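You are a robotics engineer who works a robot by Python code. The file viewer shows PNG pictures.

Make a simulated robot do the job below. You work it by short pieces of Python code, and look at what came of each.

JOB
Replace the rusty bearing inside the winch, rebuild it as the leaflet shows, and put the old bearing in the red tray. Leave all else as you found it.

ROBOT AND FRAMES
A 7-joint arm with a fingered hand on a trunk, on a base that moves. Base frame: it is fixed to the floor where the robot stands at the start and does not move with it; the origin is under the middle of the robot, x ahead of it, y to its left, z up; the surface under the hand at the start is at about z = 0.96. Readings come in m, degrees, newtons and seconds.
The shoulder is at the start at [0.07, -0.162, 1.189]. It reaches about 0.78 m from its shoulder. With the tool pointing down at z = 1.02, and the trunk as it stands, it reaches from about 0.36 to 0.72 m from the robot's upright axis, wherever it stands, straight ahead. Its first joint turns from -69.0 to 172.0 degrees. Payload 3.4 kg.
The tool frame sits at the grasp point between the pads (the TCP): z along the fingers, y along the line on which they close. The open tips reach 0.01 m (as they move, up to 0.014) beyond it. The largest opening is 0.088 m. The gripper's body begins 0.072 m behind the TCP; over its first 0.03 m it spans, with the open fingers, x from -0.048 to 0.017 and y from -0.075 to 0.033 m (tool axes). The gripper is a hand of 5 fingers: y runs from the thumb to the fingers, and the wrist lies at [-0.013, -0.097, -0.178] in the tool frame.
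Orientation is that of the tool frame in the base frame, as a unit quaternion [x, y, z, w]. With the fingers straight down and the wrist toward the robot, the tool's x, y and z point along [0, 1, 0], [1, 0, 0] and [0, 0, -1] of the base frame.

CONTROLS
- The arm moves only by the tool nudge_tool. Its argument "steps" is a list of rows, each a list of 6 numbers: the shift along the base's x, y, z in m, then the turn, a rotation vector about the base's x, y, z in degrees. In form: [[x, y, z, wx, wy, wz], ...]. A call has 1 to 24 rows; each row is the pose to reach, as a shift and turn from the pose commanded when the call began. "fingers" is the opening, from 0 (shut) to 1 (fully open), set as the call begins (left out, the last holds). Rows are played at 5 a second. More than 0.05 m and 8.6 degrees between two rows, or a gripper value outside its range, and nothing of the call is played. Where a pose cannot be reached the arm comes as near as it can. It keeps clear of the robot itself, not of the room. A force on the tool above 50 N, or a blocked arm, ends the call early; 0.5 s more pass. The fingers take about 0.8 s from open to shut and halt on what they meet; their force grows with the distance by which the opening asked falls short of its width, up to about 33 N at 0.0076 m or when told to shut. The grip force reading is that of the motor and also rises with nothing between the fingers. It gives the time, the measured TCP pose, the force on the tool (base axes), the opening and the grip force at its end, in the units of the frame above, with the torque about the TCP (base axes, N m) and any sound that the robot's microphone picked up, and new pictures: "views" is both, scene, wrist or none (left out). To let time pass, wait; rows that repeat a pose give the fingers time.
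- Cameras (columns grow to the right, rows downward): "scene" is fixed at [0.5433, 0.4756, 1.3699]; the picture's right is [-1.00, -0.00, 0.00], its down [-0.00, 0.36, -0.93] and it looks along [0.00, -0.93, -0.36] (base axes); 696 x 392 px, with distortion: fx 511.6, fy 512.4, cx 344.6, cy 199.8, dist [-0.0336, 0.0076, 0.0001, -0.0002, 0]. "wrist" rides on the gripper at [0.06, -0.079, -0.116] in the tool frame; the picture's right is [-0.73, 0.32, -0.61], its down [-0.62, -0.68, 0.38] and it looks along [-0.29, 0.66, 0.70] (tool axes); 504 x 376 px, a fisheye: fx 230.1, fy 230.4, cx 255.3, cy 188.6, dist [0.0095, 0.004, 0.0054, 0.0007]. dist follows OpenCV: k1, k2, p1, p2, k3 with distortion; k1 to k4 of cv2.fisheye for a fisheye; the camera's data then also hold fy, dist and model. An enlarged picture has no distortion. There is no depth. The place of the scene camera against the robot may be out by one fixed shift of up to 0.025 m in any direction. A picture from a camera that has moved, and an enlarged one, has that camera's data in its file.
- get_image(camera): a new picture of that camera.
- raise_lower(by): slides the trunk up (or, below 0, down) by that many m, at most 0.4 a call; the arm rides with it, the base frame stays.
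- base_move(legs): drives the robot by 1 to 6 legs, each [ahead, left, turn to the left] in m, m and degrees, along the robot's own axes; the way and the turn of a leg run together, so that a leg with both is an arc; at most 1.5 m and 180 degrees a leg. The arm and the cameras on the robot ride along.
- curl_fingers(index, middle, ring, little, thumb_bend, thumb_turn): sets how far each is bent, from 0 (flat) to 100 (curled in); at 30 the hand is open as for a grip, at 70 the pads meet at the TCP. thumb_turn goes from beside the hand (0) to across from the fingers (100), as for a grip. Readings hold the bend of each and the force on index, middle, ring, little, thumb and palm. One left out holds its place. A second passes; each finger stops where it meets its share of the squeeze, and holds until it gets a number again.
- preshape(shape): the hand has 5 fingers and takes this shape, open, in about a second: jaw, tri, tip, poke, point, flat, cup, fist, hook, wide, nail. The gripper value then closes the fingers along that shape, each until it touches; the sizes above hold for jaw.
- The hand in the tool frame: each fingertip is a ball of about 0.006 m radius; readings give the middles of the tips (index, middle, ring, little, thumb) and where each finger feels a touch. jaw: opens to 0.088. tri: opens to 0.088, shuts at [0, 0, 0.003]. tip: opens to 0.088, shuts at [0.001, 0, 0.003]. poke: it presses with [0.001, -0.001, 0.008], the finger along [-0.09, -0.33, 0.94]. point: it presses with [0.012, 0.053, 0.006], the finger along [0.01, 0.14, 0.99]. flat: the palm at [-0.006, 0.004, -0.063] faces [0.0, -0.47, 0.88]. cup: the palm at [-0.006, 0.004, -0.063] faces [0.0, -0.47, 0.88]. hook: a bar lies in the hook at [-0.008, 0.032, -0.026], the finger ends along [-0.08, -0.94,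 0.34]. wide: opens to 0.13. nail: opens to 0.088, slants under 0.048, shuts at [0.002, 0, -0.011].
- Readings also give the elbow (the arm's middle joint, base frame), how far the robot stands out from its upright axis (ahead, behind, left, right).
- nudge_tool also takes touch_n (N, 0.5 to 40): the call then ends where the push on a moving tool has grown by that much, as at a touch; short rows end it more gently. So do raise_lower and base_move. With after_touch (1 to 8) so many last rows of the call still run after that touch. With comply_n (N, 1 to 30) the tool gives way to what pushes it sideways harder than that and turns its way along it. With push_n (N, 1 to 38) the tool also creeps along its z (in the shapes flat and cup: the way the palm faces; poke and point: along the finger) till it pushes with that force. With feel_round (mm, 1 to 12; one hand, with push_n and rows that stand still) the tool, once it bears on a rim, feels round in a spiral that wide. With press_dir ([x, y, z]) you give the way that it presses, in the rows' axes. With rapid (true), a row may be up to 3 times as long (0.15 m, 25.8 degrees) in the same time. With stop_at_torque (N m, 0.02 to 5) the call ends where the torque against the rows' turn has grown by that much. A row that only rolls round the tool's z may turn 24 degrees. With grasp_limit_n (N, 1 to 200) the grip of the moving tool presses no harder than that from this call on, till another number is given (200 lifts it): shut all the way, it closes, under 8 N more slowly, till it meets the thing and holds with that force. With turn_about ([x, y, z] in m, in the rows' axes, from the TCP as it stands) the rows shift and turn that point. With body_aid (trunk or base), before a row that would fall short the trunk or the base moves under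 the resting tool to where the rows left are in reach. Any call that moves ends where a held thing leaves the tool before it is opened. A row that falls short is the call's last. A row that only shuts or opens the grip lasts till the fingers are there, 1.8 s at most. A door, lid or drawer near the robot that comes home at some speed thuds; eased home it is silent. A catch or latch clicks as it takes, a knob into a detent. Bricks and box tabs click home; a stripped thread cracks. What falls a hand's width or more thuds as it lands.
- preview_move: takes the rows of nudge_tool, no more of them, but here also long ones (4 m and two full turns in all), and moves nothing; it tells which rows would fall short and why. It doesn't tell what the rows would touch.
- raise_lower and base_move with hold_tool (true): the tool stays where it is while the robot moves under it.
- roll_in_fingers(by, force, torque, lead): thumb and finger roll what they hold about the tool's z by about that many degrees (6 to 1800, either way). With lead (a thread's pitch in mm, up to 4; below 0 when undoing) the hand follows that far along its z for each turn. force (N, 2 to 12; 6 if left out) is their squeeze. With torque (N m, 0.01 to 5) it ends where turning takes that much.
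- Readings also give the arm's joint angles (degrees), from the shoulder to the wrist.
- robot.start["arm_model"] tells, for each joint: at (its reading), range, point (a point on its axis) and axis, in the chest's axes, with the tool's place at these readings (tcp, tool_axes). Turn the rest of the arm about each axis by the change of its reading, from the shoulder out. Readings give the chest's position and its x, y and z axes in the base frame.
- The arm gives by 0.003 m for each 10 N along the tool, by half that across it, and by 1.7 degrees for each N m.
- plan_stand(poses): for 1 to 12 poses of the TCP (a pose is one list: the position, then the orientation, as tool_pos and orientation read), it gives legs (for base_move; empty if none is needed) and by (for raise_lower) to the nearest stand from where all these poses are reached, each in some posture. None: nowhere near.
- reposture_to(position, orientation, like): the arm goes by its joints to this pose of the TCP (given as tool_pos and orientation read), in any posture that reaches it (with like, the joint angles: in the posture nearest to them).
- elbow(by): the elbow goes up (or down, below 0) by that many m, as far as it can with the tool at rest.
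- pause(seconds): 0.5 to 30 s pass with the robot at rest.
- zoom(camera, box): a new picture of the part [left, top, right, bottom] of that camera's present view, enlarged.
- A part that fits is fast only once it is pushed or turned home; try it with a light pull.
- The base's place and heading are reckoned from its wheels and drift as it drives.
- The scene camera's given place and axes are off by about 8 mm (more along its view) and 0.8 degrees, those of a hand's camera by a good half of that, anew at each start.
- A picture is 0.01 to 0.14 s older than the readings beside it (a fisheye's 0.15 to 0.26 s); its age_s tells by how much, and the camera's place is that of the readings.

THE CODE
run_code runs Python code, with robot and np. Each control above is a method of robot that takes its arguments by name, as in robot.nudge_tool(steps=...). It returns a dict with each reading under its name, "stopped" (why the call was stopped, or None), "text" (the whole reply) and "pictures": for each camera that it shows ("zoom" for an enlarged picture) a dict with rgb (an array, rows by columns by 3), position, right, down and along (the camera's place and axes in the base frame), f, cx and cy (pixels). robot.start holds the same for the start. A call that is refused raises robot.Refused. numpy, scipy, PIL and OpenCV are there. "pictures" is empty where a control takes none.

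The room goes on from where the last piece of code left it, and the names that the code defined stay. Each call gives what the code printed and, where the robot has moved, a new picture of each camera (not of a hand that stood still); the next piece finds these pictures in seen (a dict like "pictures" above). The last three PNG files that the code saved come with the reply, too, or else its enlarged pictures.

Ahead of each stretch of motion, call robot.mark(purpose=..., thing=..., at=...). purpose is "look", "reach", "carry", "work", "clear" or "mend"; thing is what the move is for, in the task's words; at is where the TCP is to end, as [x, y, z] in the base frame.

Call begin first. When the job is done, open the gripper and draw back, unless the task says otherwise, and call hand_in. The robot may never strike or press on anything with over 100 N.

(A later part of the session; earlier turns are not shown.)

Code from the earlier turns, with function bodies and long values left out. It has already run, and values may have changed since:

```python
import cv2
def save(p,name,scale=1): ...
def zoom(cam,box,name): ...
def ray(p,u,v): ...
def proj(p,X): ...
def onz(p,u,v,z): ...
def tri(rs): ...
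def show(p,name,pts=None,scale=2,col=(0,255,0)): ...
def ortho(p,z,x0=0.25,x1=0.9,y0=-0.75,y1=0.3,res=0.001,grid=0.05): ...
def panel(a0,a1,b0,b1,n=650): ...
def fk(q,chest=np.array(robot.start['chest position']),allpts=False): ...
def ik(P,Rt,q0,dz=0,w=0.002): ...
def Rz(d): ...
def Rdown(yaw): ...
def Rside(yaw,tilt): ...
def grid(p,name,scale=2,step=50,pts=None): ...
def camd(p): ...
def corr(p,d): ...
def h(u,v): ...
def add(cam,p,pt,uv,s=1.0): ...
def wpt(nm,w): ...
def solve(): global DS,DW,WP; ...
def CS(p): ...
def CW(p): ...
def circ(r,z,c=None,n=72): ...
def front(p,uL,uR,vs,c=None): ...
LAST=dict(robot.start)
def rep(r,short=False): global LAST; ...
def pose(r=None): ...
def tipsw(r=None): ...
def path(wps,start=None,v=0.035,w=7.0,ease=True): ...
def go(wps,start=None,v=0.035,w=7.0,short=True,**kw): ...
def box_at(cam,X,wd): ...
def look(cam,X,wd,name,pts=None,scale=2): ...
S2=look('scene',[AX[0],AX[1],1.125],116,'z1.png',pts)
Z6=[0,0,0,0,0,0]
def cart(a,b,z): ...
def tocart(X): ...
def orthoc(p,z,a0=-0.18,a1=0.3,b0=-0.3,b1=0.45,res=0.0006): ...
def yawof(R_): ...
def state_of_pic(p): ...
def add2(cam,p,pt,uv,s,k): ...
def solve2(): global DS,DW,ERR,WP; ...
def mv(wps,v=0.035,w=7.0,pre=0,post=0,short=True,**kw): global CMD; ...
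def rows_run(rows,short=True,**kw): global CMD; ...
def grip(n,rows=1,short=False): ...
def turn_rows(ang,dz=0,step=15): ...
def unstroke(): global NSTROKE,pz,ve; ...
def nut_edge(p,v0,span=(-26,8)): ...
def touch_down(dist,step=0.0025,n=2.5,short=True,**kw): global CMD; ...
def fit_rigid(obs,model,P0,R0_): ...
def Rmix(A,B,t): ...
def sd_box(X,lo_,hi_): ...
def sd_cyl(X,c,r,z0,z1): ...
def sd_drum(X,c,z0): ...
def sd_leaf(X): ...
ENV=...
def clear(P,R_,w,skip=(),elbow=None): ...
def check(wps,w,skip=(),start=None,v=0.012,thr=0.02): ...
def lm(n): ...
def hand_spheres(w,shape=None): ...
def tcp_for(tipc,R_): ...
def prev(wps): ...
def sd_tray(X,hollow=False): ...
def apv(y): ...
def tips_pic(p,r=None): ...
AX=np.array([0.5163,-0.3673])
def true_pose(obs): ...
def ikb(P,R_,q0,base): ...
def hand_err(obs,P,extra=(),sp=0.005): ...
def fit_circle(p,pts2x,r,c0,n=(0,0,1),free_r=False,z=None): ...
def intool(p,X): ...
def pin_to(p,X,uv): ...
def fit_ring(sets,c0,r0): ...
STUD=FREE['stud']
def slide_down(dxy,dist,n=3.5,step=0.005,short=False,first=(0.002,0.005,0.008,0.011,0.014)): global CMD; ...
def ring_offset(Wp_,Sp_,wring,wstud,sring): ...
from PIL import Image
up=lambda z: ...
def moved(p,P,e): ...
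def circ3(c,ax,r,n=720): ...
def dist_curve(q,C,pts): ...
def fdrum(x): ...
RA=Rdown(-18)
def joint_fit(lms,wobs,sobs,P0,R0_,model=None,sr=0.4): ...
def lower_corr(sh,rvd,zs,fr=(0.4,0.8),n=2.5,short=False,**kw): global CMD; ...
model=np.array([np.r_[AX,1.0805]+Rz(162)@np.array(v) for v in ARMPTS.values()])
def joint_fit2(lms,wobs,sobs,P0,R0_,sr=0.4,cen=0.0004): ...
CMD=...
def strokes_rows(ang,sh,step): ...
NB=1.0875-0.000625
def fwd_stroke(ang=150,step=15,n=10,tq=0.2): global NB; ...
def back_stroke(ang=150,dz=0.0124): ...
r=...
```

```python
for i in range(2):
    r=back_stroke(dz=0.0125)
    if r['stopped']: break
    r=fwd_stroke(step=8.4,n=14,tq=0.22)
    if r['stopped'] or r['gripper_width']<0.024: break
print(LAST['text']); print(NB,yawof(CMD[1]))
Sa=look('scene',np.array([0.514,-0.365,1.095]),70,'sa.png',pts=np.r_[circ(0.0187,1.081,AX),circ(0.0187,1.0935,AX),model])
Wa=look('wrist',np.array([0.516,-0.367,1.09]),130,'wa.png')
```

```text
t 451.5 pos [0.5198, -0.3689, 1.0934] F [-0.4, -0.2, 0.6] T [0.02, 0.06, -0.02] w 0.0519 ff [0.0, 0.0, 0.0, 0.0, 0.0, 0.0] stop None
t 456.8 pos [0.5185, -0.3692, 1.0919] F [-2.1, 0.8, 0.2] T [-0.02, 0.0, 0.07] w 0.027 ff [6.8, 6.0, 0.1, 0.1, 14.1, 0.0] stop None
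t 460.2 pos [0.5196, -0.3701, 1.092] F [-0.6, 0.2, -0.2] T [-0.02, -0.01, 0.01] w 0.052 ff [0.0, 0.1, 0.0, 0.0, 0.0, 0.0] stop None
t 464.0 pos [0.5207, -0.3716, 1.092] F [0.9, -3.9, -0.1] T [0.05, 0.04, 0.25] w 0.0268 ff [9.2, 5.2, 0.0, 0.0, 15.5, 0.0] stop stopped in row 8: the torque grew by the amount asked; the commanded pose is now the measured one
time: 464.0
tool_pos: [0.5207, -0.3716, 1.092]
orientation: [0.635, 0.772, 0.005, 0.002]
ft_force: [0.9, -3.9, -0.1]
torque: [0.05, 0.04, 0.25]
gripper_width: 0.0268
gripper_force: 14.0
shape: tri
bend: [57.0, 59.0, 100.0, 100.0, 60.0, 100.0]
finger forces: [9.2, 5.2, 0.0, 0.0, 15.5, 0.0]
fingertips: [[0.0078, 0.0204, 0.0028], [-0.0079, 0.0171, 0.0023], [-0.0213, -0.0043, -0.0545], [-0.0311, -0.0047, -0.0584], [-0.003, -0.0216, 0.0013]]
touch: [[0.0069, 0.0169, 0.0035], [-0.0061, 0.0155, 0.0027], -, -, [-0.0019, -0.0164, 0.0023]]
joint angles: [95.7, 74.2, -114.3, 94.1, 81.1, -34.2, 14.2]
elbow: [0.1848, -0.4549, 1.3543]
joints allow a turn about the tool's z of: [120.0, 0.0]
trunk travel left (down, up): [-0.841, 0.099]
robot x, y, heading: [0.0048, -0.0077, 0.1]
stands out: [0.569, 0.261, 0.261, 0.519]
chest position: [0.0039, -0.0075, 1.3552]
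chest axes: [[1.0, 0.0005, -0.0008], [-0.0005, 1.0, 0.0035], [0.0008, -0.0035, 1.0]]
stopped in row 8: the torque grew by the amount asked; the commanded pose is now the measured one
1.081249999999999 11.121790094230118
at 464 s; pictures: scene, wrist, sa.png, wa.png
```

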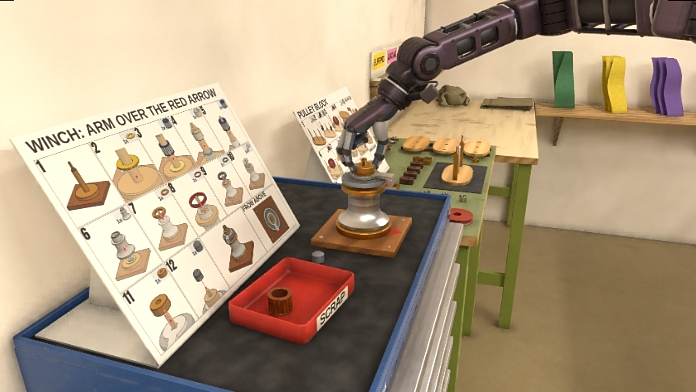

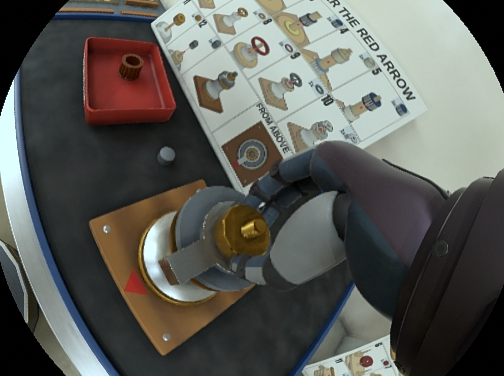

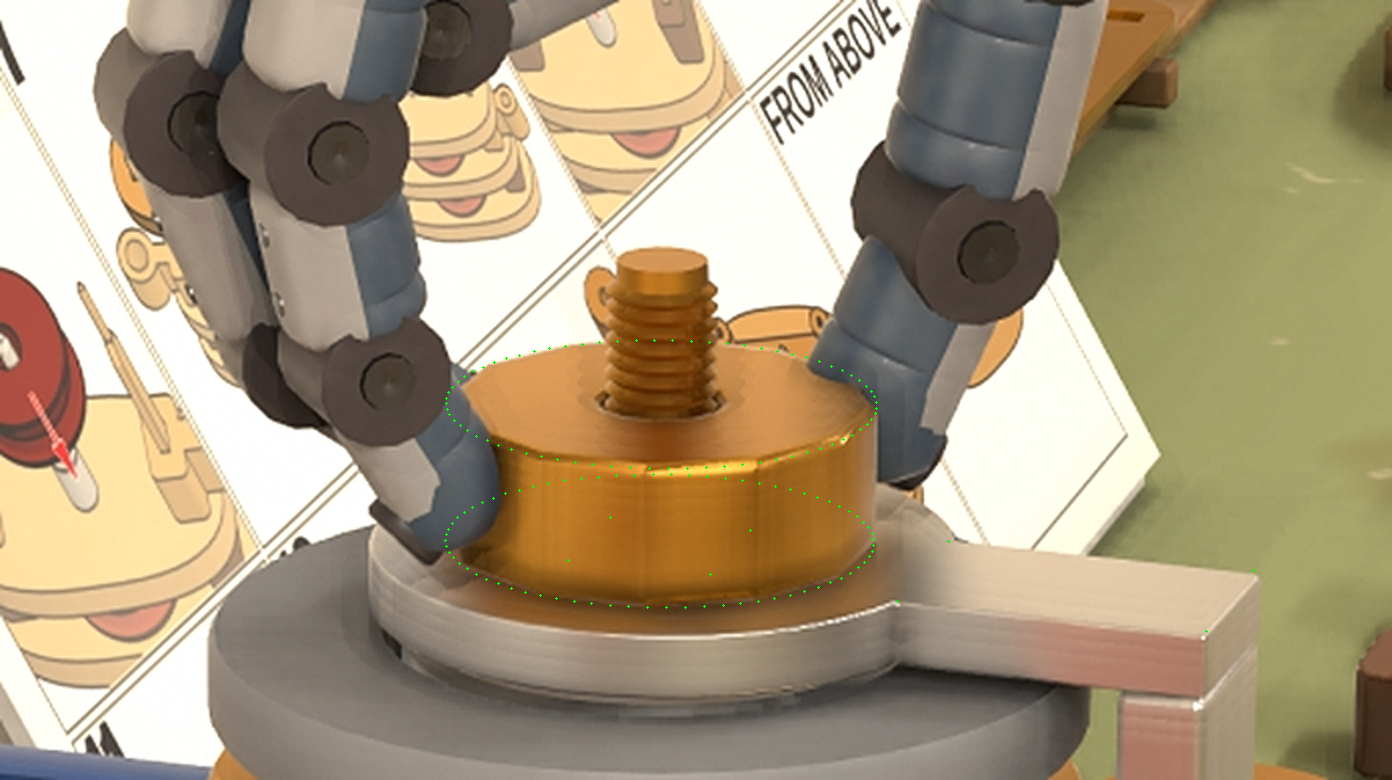

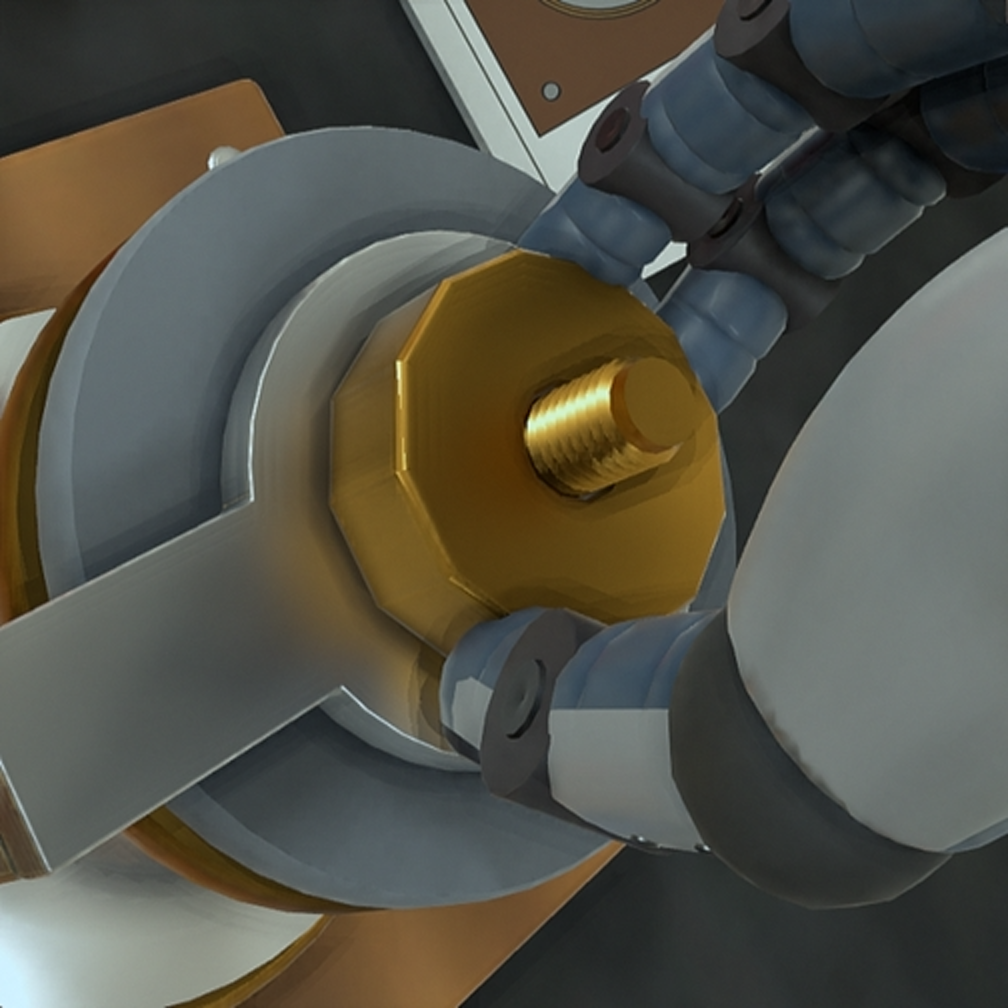

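```python
import os,glob
print([(f,int(os.path.getmtime(f))%100000) for f in sorted(glob.glob('*.png'),key=os.path.getmtime)])
out=[]
for k,v in list(globals().items()):
    if isinstance(v,dict) and 'rgb' in v and 'position' in v:
        sc=np.linalg.norm(np.array(v['position'])-[0.5433,0.4756,1.3699])<0.01
        if sc:
            uv=proj(CS(v),np.r_[AX,1.088])[0]
            if 0<uv[0]<696 and 0<uv[1]<392 and v['f']>2000: out.append((k,int(v['f'])))
print(out)
```

```text
[('L0.png', 40240), ('L1.png', 40245), ('L2.png', 40249), ('o1.png', 40684), ('o2.png', 40684), ('z3.png', 42865), ('z2.png', 42933), ('z1.png', 42937), ('s0.png', 42975), ('w0.png', 42976), ('wd.png', 43084), ('sd.png', 43086), ('w2.png', 43105), ('w1.png', 43189), ('s1.png', 43640), ('wb.png', 43728), ('sb.png', 43893), ('sa.png', 44001), ('wa.png', 44004)]
[('S1', 4436), ('Sa', 5077), ('Sb', 5077), ('S2', 3063), ('S3', 3497), ('Sx', 2341), ('Sp', 4990), ('pz', 5937), ('p1', 4980), ('p2', 4980), ('Sy', 2189), ('Sd', 3211), ('Sg', 2091)]
at 464 s; pictures: none, as the robot has not moved
```

```python
ims=[cv2.resize(np.ascontiguousarray(globals()[k]['rgb'].astype(np.uint8)),(696,392)) for k in ('S2','S3','Sp','pz','p1','p2')]
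for im,k in zip(ims,('S2','S3','Sp','pz','p1','p2')): cv2.putText(im,k,(5,25),0,0.9,(0,0,255),2)
Image.fromarray(np.vstack([np.hstack(ims[i:i+2]) for i in (0,2,4)])).save('old.png')
a=Image.open('o1.png'); print(a.size); a.save('old1.png')
```

```text
(1250, 800)
at 464 s; pictures: old.png, old1.png
```

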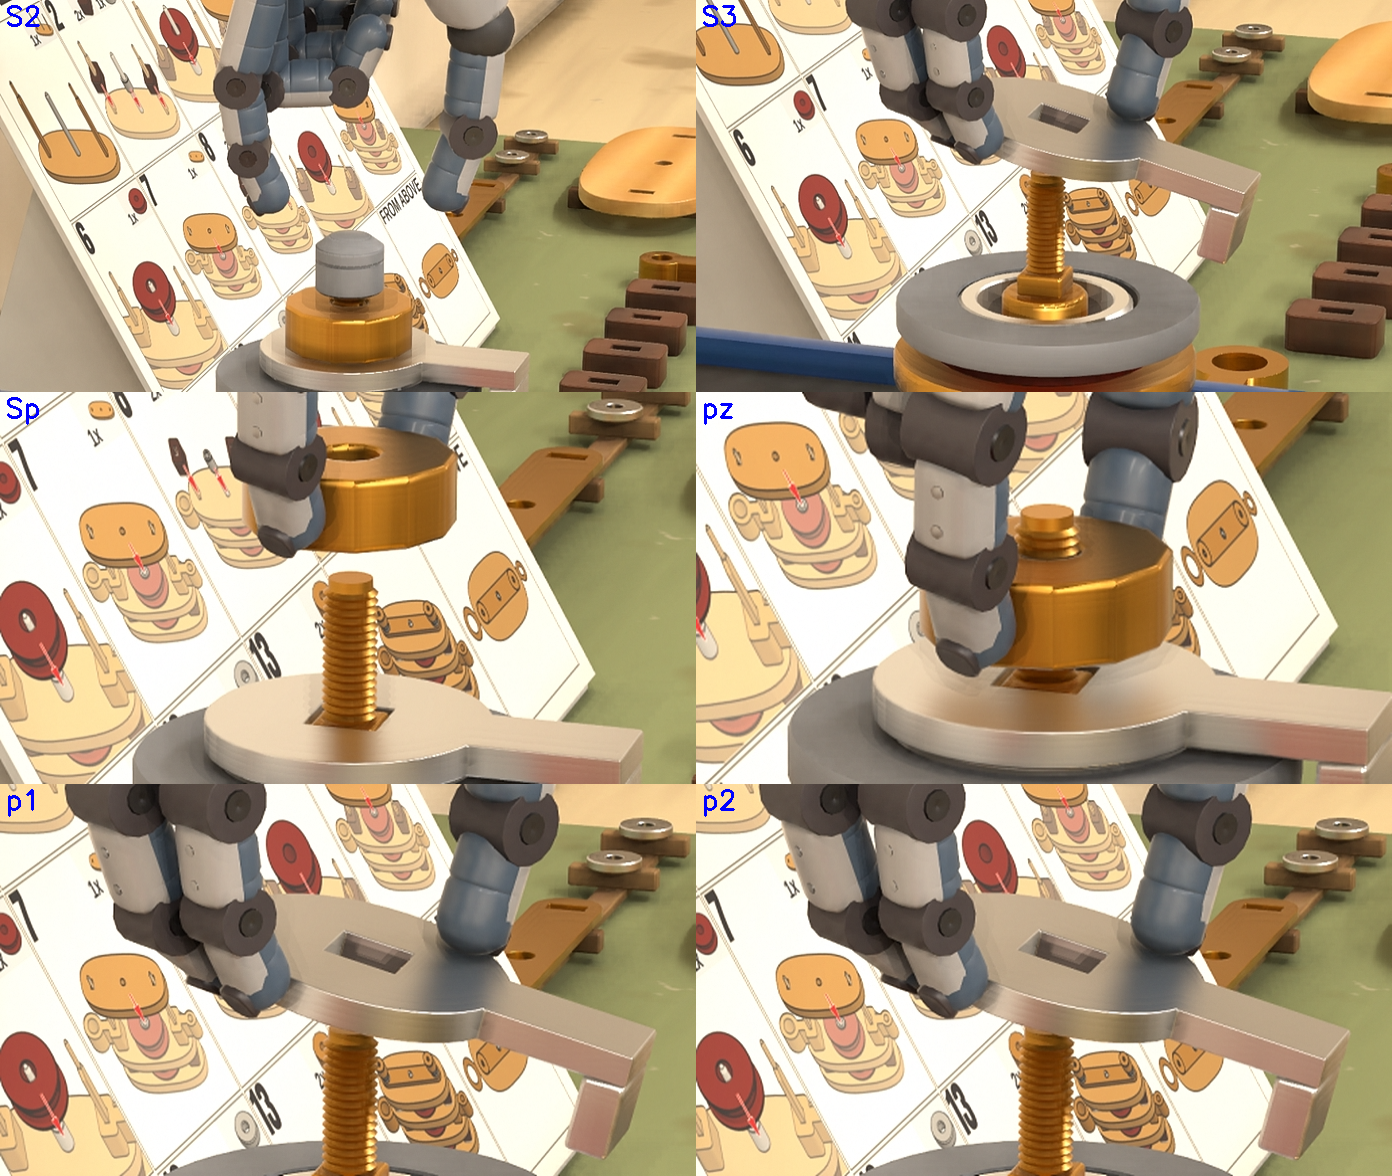

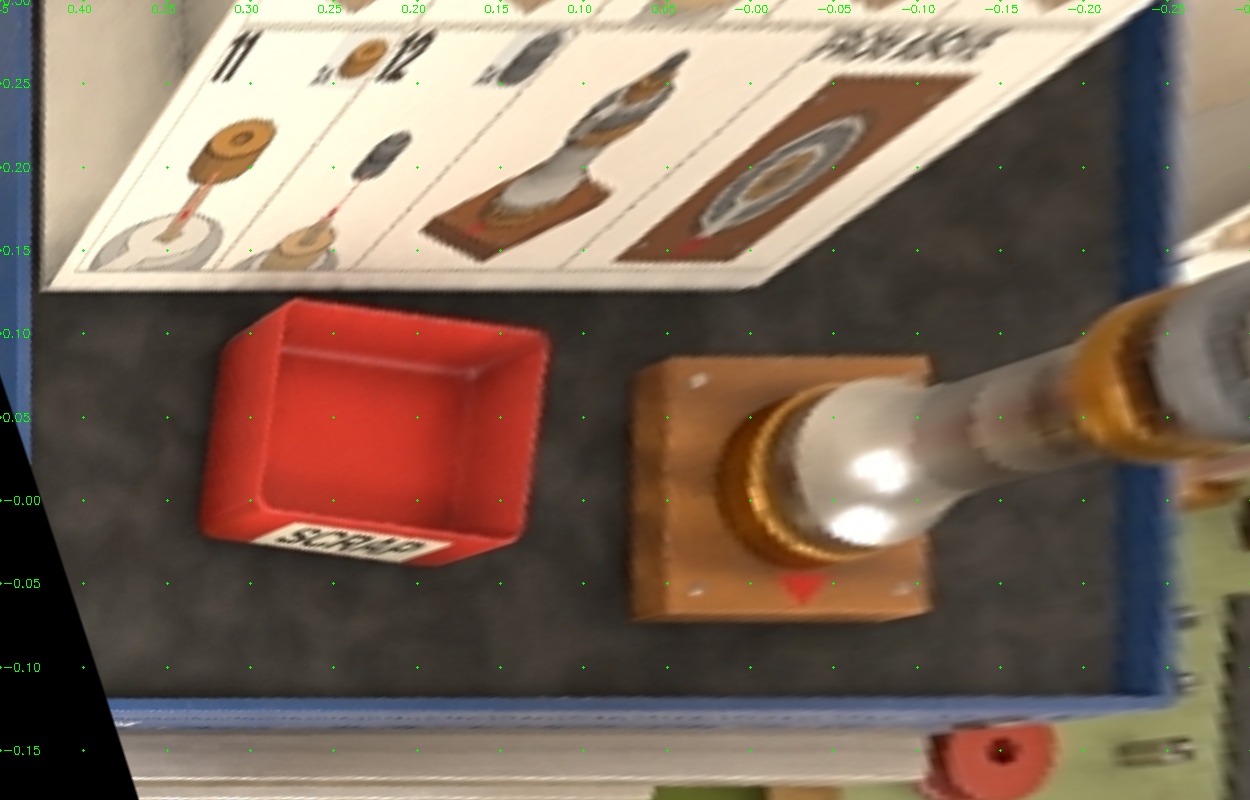

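```python
S_INIT=S2
def warp_to(src,dst,scale=2):
    K=lambda p:np.array([[p['f'],0,p['cx']],[0,p['f'],p['cy']],[0,0,1.]])
    M=lambda p:np.stack([p['right'],p['down'],p['along']],1)
    Sc=np.array([[scale,0,(scale-1)/2],[0,scale,(scale-1)/2],[0,0,1.]])
    H=Sc@K(dst)@M(dst).T@M(src)@np.linalg.inv(K(src))
    return cv2.warpPerspective(np.ascontiguousarray(src['rgb'].astype(np.uint8)),H,(696*scale,392*scale),flags=cv2.INTER_CUBIC)
A=warp_to(S_INIT,Sa); B=warp_to(Sa,Sa)
im=np.vstack([A[100:720,300:1300],B[100:720,300:1300]]).copy()
for v in (468,604): 
    for k in (0,620): cv2.line(im,(130,v-100+k),(220,v-100+k),(0,255,0),1); cv2.line(im,(560,v-100+k),(620,v-100+k),(0,255,0),1)
Image.fromarray(im).save('cmp.png')
```

```text
at 464 s; pictures: cmp.png
```

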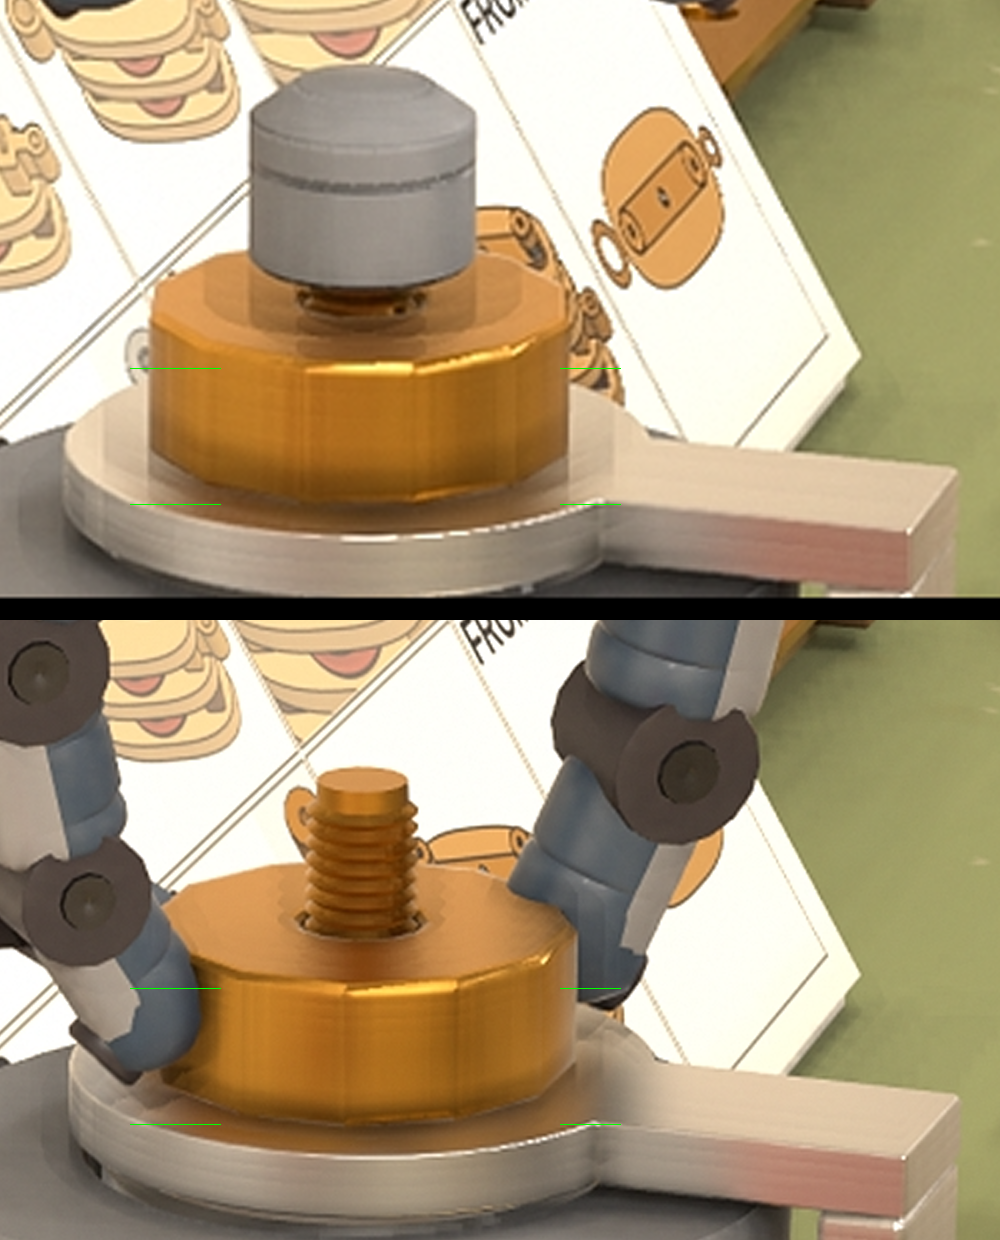

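```python
CMD=(np.r_[STUD[:2],1.0937],CMD[1])
S_before=Sa
r=rows_run([[0,0,0,0,0,-a] for a in (2,4,6,8,10,12)],short=False,fingers=0.0,grasp_limit_n=18,stop_at_torque=0.14)
print(yawof(pose()[1]))
Sa=look('scene',np.array([0.514,-0.365,1.095]),70,'sa.png')
im=np.vstack([warp_to(S_before,Sa)[200:660,300:1300],warp_to(Sa,Sa)[200:660,300:1300],A[200:660,300:1300]]); Image.fromarray(im).save('cmp.png')
```

```text
time: 465.9
tool_pos: [0.5204, -0.3721, 1.0916]
orientation: [0.699, 0.716, 0.007, 0.005]
ft_force: [1.0, -5.0, 0.6]
torque: [-0.05, 0.01, 0.4]
gripper_width: 0.0238
gripper_force: 18.3
shape: tri
bend: [57.0, 60.0, 100.0, 100.0, 60.0, 100.0]
finger forces: [13.4, 6.5, 0.1, 0.0, 20.7, 0.0]
fingertips: [[0.0081, 0.0203, 0.0039], [-0.0067, 0.018, 0.0033], [-0.0213, -0.0043, -0.0545], [-0.0311, -0.0047, -0.0584], [-0.0014, -0.0209, 0.0022]]
touch: [[0.006, 0.0165, 0.003], [-0.0062, 0.0136, 0.0031], -, -, [-0.001, -0.018, 0.0021]]
joint angles: [95.1, 74.6, -113.4, 98.0, 66.6, -37.7, 35.5]
elbow: [0.1819, -0.4557, 1.3528]
joints allow a turn about the tool's z of: [110.0, -10.0]
trunk travel left (down, up): [-0.841, 0.099]
robot x, y, heading: [0.0048, -0.0077, 0.1]
stands out: [0.567, 0.261, 0.261, 0.521]
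chest position: [0.0038, -0.0075, 1.3552]
chest axes: [[1.0, 0.0007, -0.0007], [-0.0007, 1.0, 0.0035], [0.0007, -0.0035, 1.0]]
stopped in row 6: the torque grew by the amount asked; the commanded pose is now the measured one
1.3753753139458798
at 466 s; pictures: scene, wrist, sa.png, cmp.png
```

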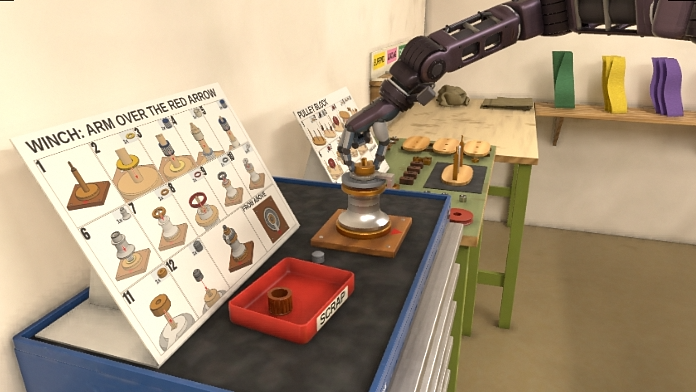

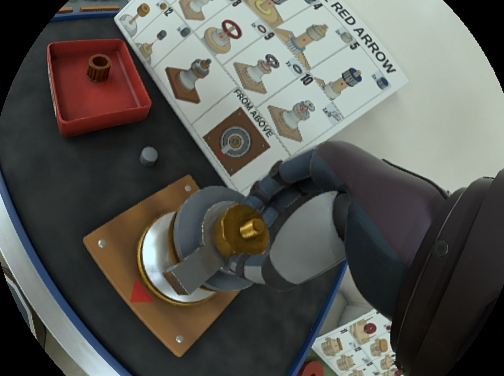

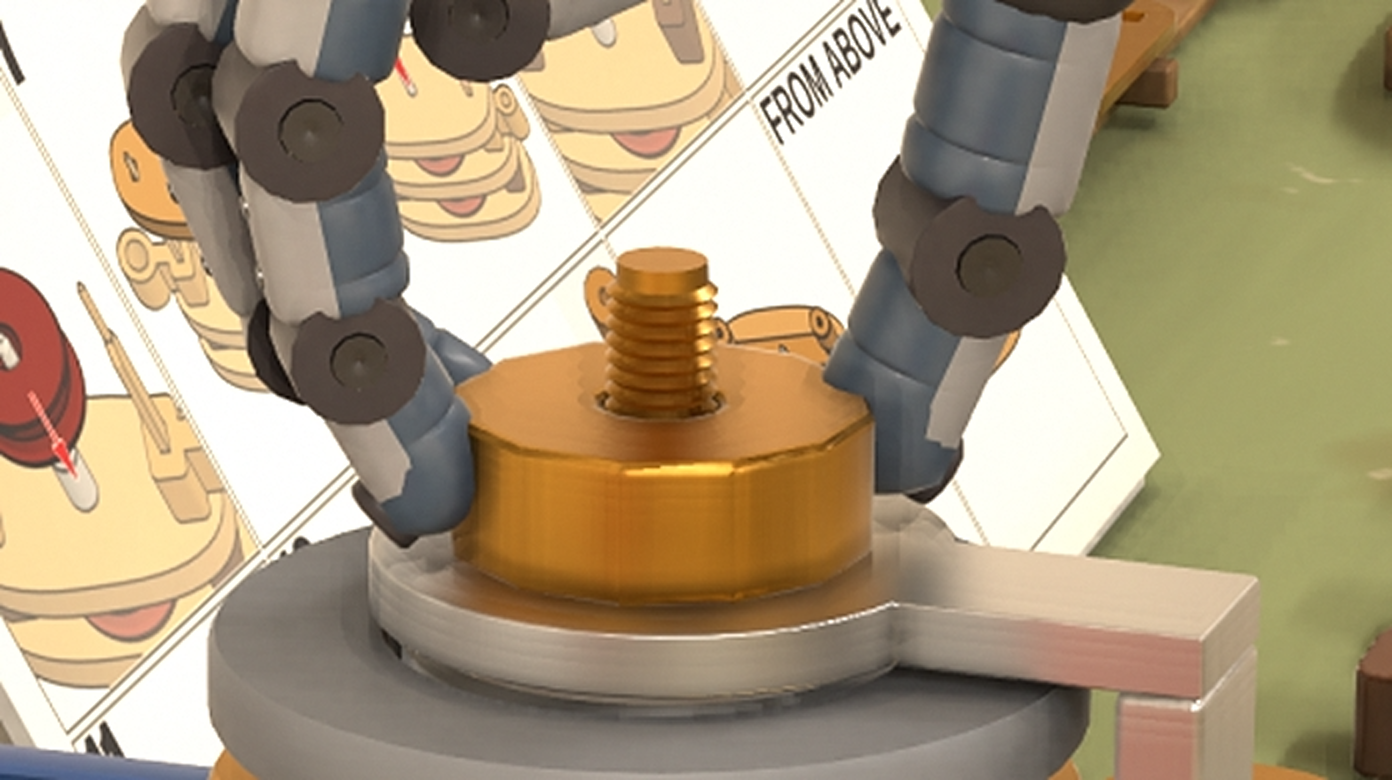

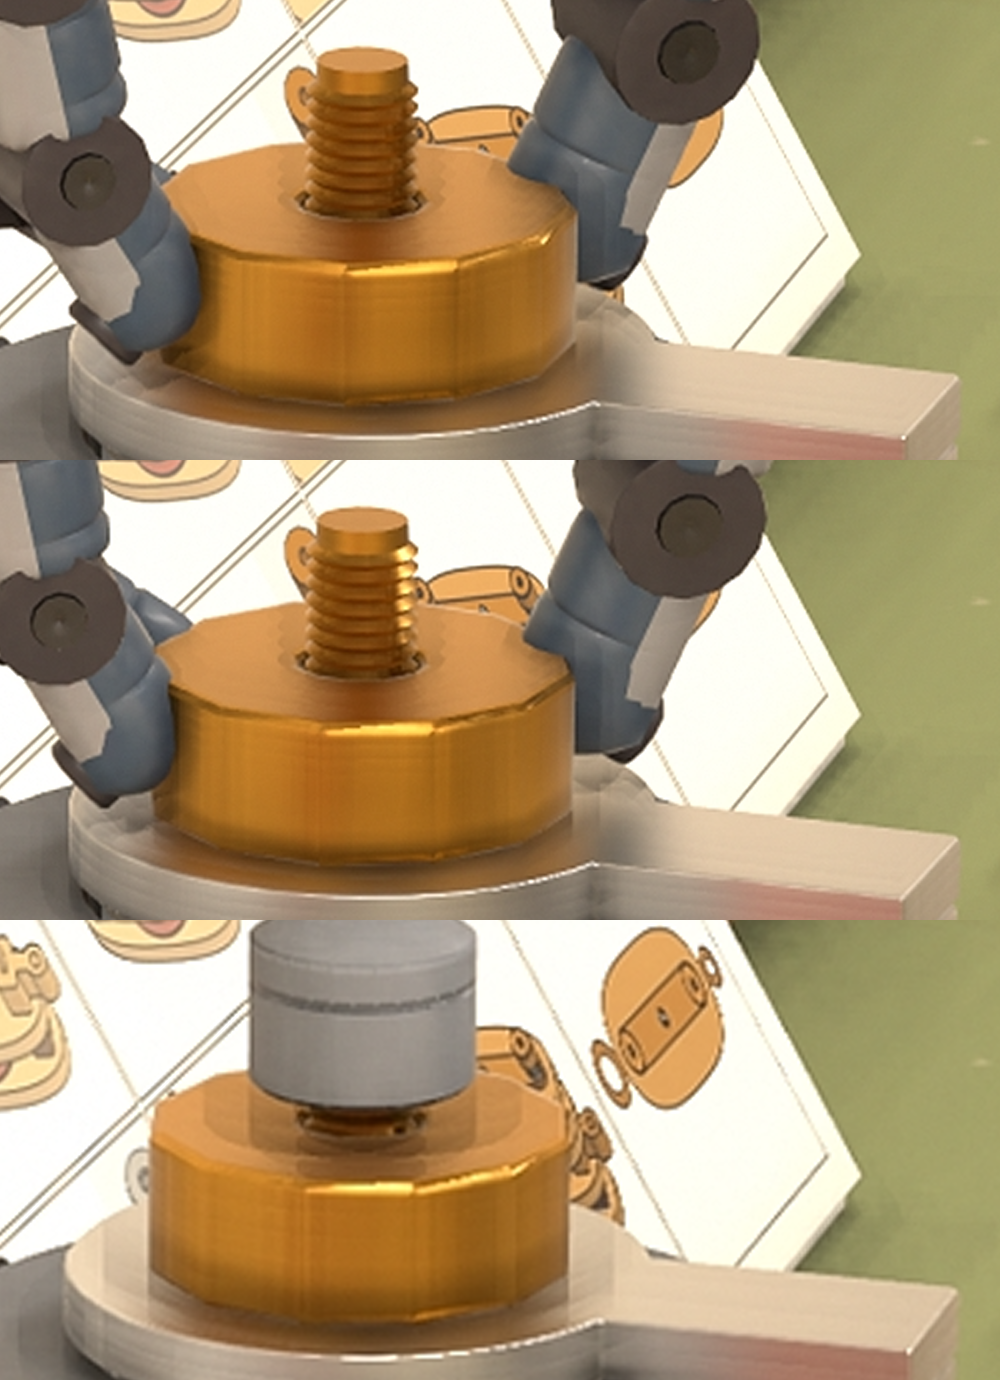

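```python
Sc=look('scene',np.array([0.593,-0.266,0.97]),60,'sa.png')
CMD=(np.array([0.5174,-0.3697,1.0925]),CMD[1])
ENV['nut']=lambda X:sd_cyl(X,(0,0),.019,1.08,1.0935)
CAP=np.array([0.5937,-0.2665,0.977])
c=CMD; HOV=np.r_[CAP[:2]+np.array([0.0015,0.001]),0.995]
wps=[(c[0]+up(0.018),None,0.012),(np.r_[c[0][:2]+[0.006,0.008],1.128],Rmix(c[1],RA,0.1),0.018),(cart(0.018,0.06,1.128),Rmix(c[1],RA,0.6),0.025),(cart(0.037,0.112,1.085),RA,0.03),(HOV+up(0.025),RA,0.03),(HOV,RA,0.014)]
check(wps,0.05,thr=0.035); print(len(path(wps,c,w=7.5)))
print(robot.preview_move(steps=path(wps,c,w=7.5))['text'].split('finger')[0])
print({k:round(v,3) for k,v in clear(np.r_[CAP[:2],0.972],RA,0.05).items() if v<0.06})
```

```text
{'cart': (0.0235, 0.93), 'spindle': (0.016, 0.0), 'tray': (0.0335, 0.93), 'arm': (0.0075, 0.0), 'cap': (0.0151, 0.93), 'drum': (0.0137, 0.0), 'stack': (0.0309, 0.0), 'nut': (0.0032, 0.0)}
13
every row is in reach

{'cart': 0.001, 'plate': 0.019, 'disc': 0.047, 'leaf': 0.046, 'tray': 0.034, 'arm': 0.046, 'cap': 0.011, 'drum': 0.034, 'stack': 0.056, 'nut': 0.053}
at 466 s; pictures: scene, wrist, sa.png
```

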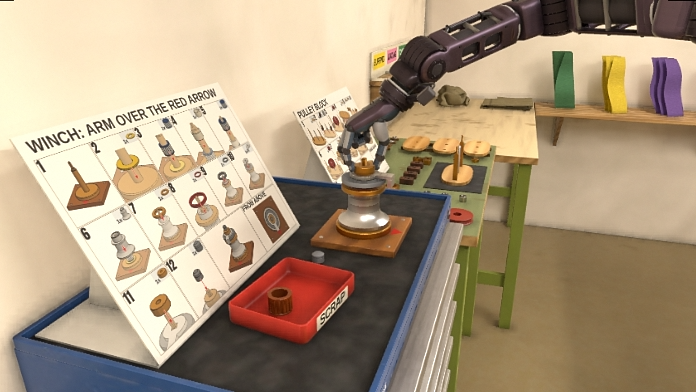

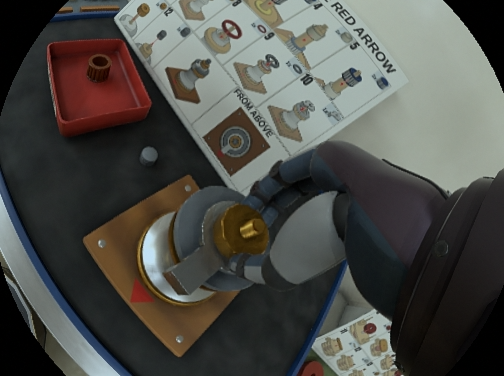

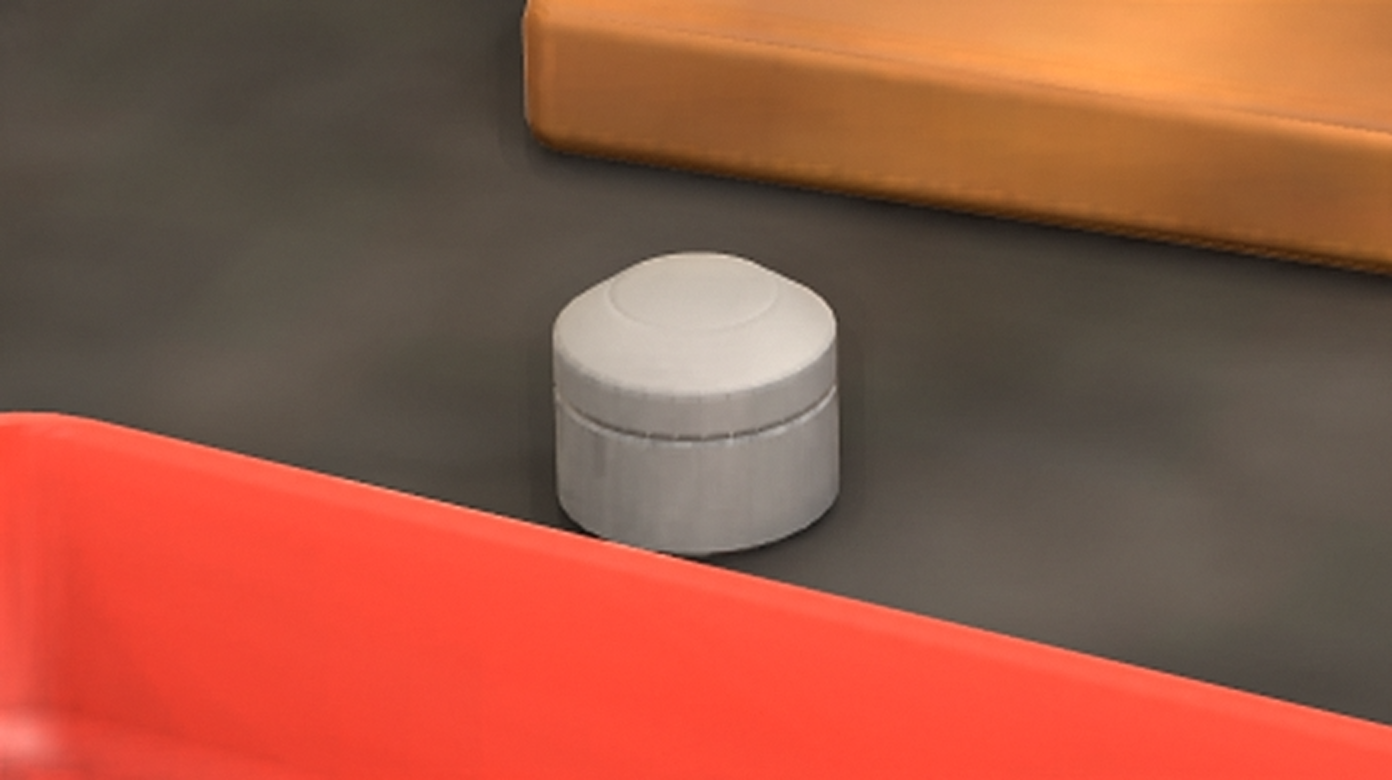

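```python
robot.mark(purpose='clear',thing='brass nut',at=[0.523,-0.362,1.128])
r=rows_run([Z6],fingers=0.56)
robot.mark(purpose='reach',thing='grey cap',at=[0.594,-0.266,0.972])
r=mv(wps,w=7.5,short=False)
Sa=look('scene',np.array([0.594,-0.266,0.985]),80,'sa.png')
Wa=look('wrist',np.array([0.57,-0.275,0.975]),220,'wa.png')
for n in ('A','B','C','D','tip','ar1','ar2'): print(n,((proj(CW(Wa),lm(n))[0]+.5)*2-.5).round(0))
```

```text
t 468.7 pos [0.5191, -0.3708, 1.0929] F [-0.3, 0.4, -0.2] T [0.02, -0.05, -0.06] w 0.0499 ff [0.0, 0.0, 0.0, 0.0, 0.0, 0.1] stop None
time: 471.7
tool_pos: [0.597, -0.2659, 0.9944]
orientation: [0.81, 0.586, -0.003, 0.001]
ft_force: [0.3, 0.3, -0.1]
torque: [0.01, 0.03, 0.01]
gripper_width: 0.0494
gripper_force: 0.0
shape: tri
bend: [47.0, 47.0, 95.0, 96.0, 48.0, 100.0]
finger forces: [0.0, 0.0, 0.0, 0.0, 0.0, 0.0]
fingertips: [[0.007, 0.0307, 0.0041], [-0.0082, 0.0305, 0.0027], [-0.0201, -0.0055, -0.0464], [-0.0302, -0.0069, -0.0523], [0.0006, -0.032, 0.0019]]
joint angles: [78.7, 44.6, -110.1, 80.2, 43.2, -47.7, 82.2]
elbow: [0.3063, -0.362, 1.3005]
joints allow a turn about the tool's z of: [80.0, -30.0]
trunk travel left (down, up): [-0.841, 0.099]
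robot x, y, heading: [0.0048, -0.0077, 0.1]
stands out: [0.65, 0.261, 0.261, 0.434]
chest position: [0.0045, -0.0054, 1.3569]
chest axes: [[1.0, 0.0006, -0.001], [-0.0006, 1.0, 0.0019], [0.001, -0.0019, 1.0]]
A [721. 377.]
B [ 559. 1105.]
C [1002. 1240.]
D [984. 581.]
tip [ 800. 1302.]
ar1 [ 761. 1094.]
ar2 [ 864. 1130.]
at 472 s; pictures: scene, wrist, sa.png, wa.png
```

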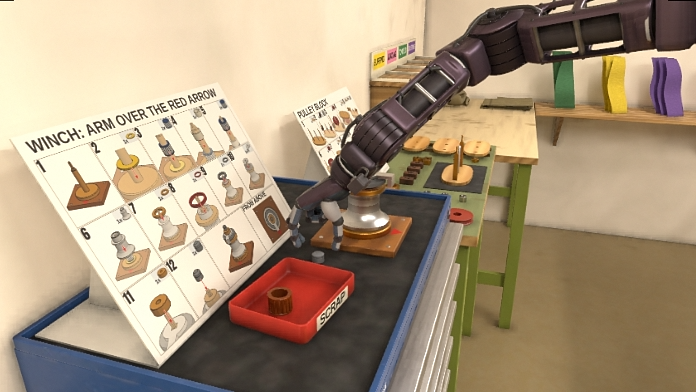

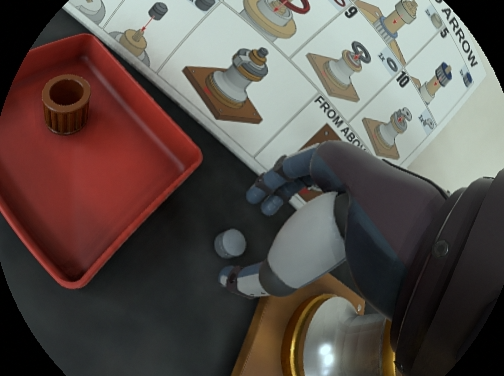

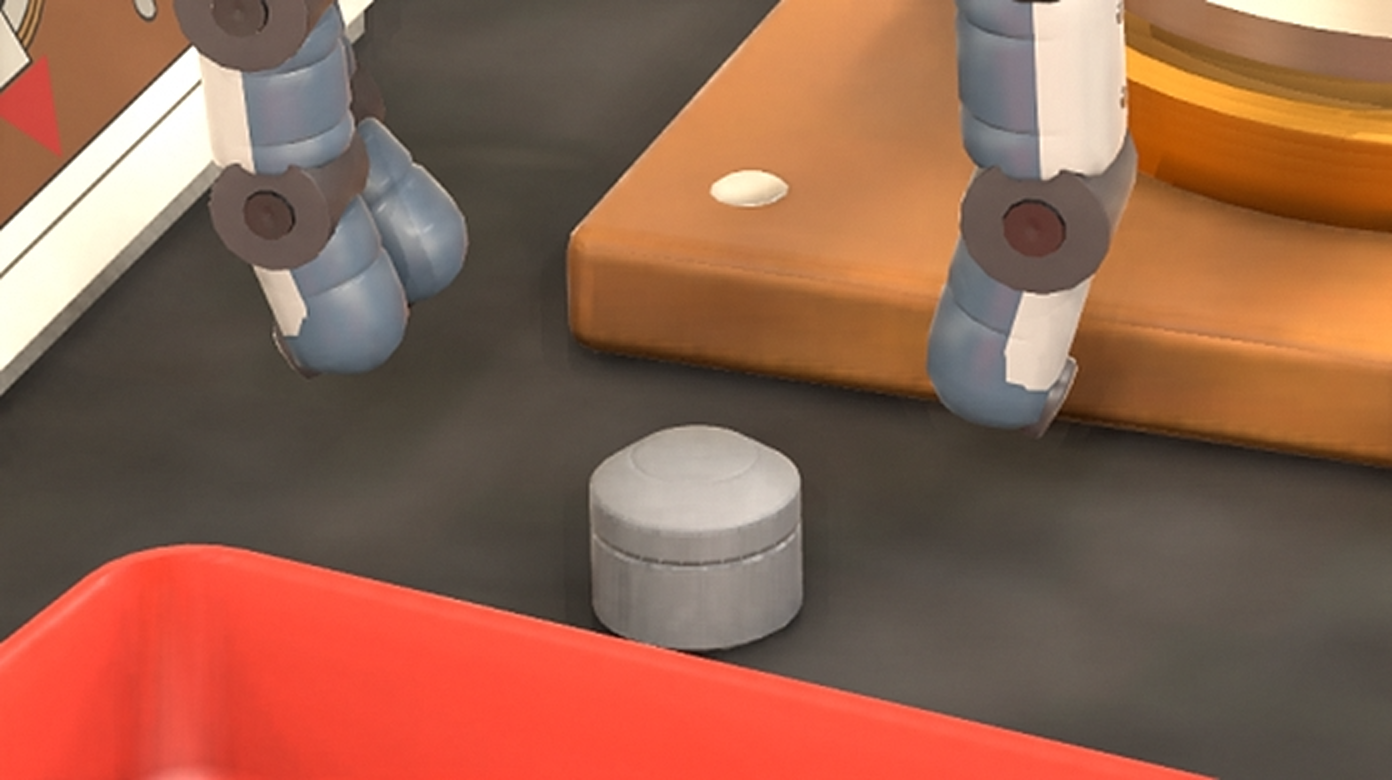

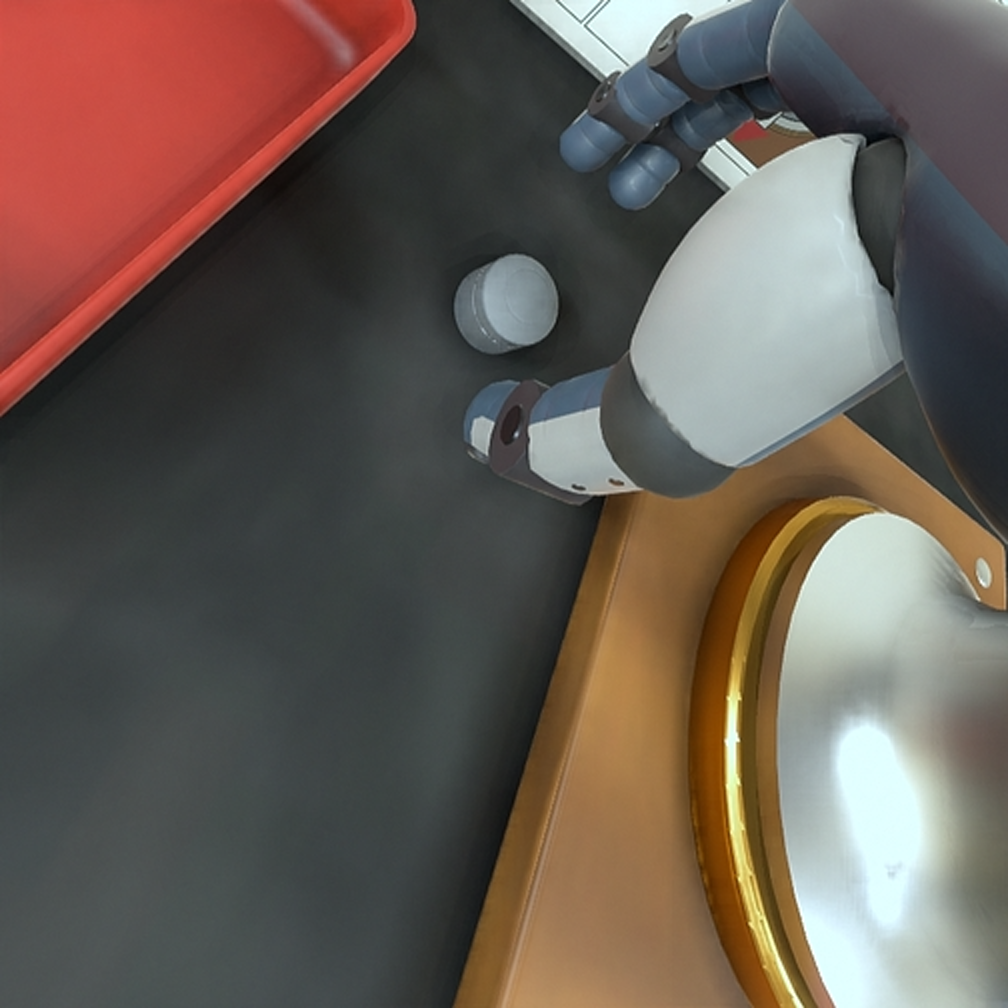

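```python
Pn,Rn=state_of_pic(Wa); Tp=tips_pic(Wa)
capc=onz(CS(Sa),*h(695,455),0.977); print('cap top',capc, onz(CS(Sa),*h(695,484),0.9735))
obs=[(Wa,'D',(983,572)),(Wa,capc,(527,297))]
e=hand_err(obs,Pn,extra=[(Sa,Tp[0],(351,318)),(Sa,Tp[1],(413,246)),(Sa,Tp[4],(990,370))]); qw=moved(Wa,Pn,e)
Pt=Pn+e[:3]; print('true',Pt,'CMD',CMD[0])
print(tri([ray(qw,*h(527,297)),ray(CS(Sa),*h(695,455))]))
F=[tri([ray(qw,*h(*w_)),ray(CS(Sa),*h(*s_))]) for w_,s_ in (((585,147),(351,318)),((634,185),(413,246)))]; print(F)
print('TCP from tips',(F[0][0]+F[1][0])/2-0.0306*apv(-18)+up(0.003))
```

```text
cap top [ 0.5937 -0.2671  0.977 ] [ 0.5938 -0.268   0.9735]
err mm [-2.34  0.38 -0.11] deg [-0.   -0.24 -0.13] res [ 0.4 -0.9  0.  -1.9 -3.5  2.7 -1.5 -2.4  3.3 -0.6]
true [ 0.5951 -0.2667  0.9935] CMD [ 0.5952 -0.2655  0.995 ]
(array([ 0.5935, -0.2674,  0.9767]), [0.00021953594093940374, 0.00021953594093960586])
[(array([ 0.6259, -0.2692,  0.9905]), [0.00016698038225267643, 0.00016698038225268413]), (array([ 0.6213, -0.2837,  0.9911]), [0.00026756158645632863, 0.0002675615864562023])]
TCP from tips [ 0.5945 -0.267   0.9938]
at 472 s; pictures: none, as the robot has not moved
```

```python
r=mv([(CMD[0]+np.array([-0.0013,-0.0009,-0.011]),None),(CMD[0]+np.array([-0.0014,-0.001,-0.0215]),None)],v=0.007)
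r=grip(14,rows=2)
Sa=look('scene',np.array([0.594,-0.266,0.975]),60,'sa.png')
Wa=look('wrist',np.array([0.594,-0.267,0.973]),120,'wa.png')
```

```text
t 473.2 pos [0.5971, -0.2682, 0.9729] F [-0.9, -0.2, -0.4] T [-0.01, -0.01, 0.0] w 0.0494 ff [0.1, 0.0, 0.1, 0.0, 0.1, 0.0] stop None
time: 475.4
tool_pos: [0.5971, -0.268, 0.973]
orientation: [0.81, 0.586, -0.003, 0.001]
ft_force: [-0.3, -0.1, 0.9]
mean force: [-0.09, -0.16, 0.09]
torque: [-0.01, 0.0, 0.02]
gripper_width: 0.0136
gripper_force: 9.4
shape: tri
bend: [65.0, 67.0, 97.0, 97.0, 62.0, 100.0]
finger forces: [3.1, 3.6, 0.0, 0.0, 6.8, 0.1]
fingertips: [[0.0073, 0.0105, 0.0029], [-0.0084, 0.0099, 0.0029], [-0.0206, -0.0063, -0.049], [-0.0299, -0.0065, -0.0532], [0.0007, -0.0156, 0.0019]]
touch: [[0.0043, 0.0061, 0.0026], [-0.0062, 0.0066, 0.0028], -, -, [0.0006, -0.0108, 0.0027]]
joint angles: [75.7, 43.4, -109.7, 77.5, 41.1, -45.7, 83.4]
elbow: [0.3064, -0.3564, 1.2854]
joints allow a turn about the tool's z of: [80.0, -30.0]
trunk travel left (down, up): [-0.841, 0.099]
robot x, y, heading: [0.0048, -0.0077, 0.1]
stands out: [0.635, 0.261, 0.261, 0.428]
chest position: [0.0044, -0.0054, 1.3569]
chest axes: [[1.0, 0.0006, -0.001], [-0.0006, 1.0, 0.0019], [0.001, -0.0019, 1.0]]
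at 475 s; pictures: scene, wrist, sa.png, wa.png
```

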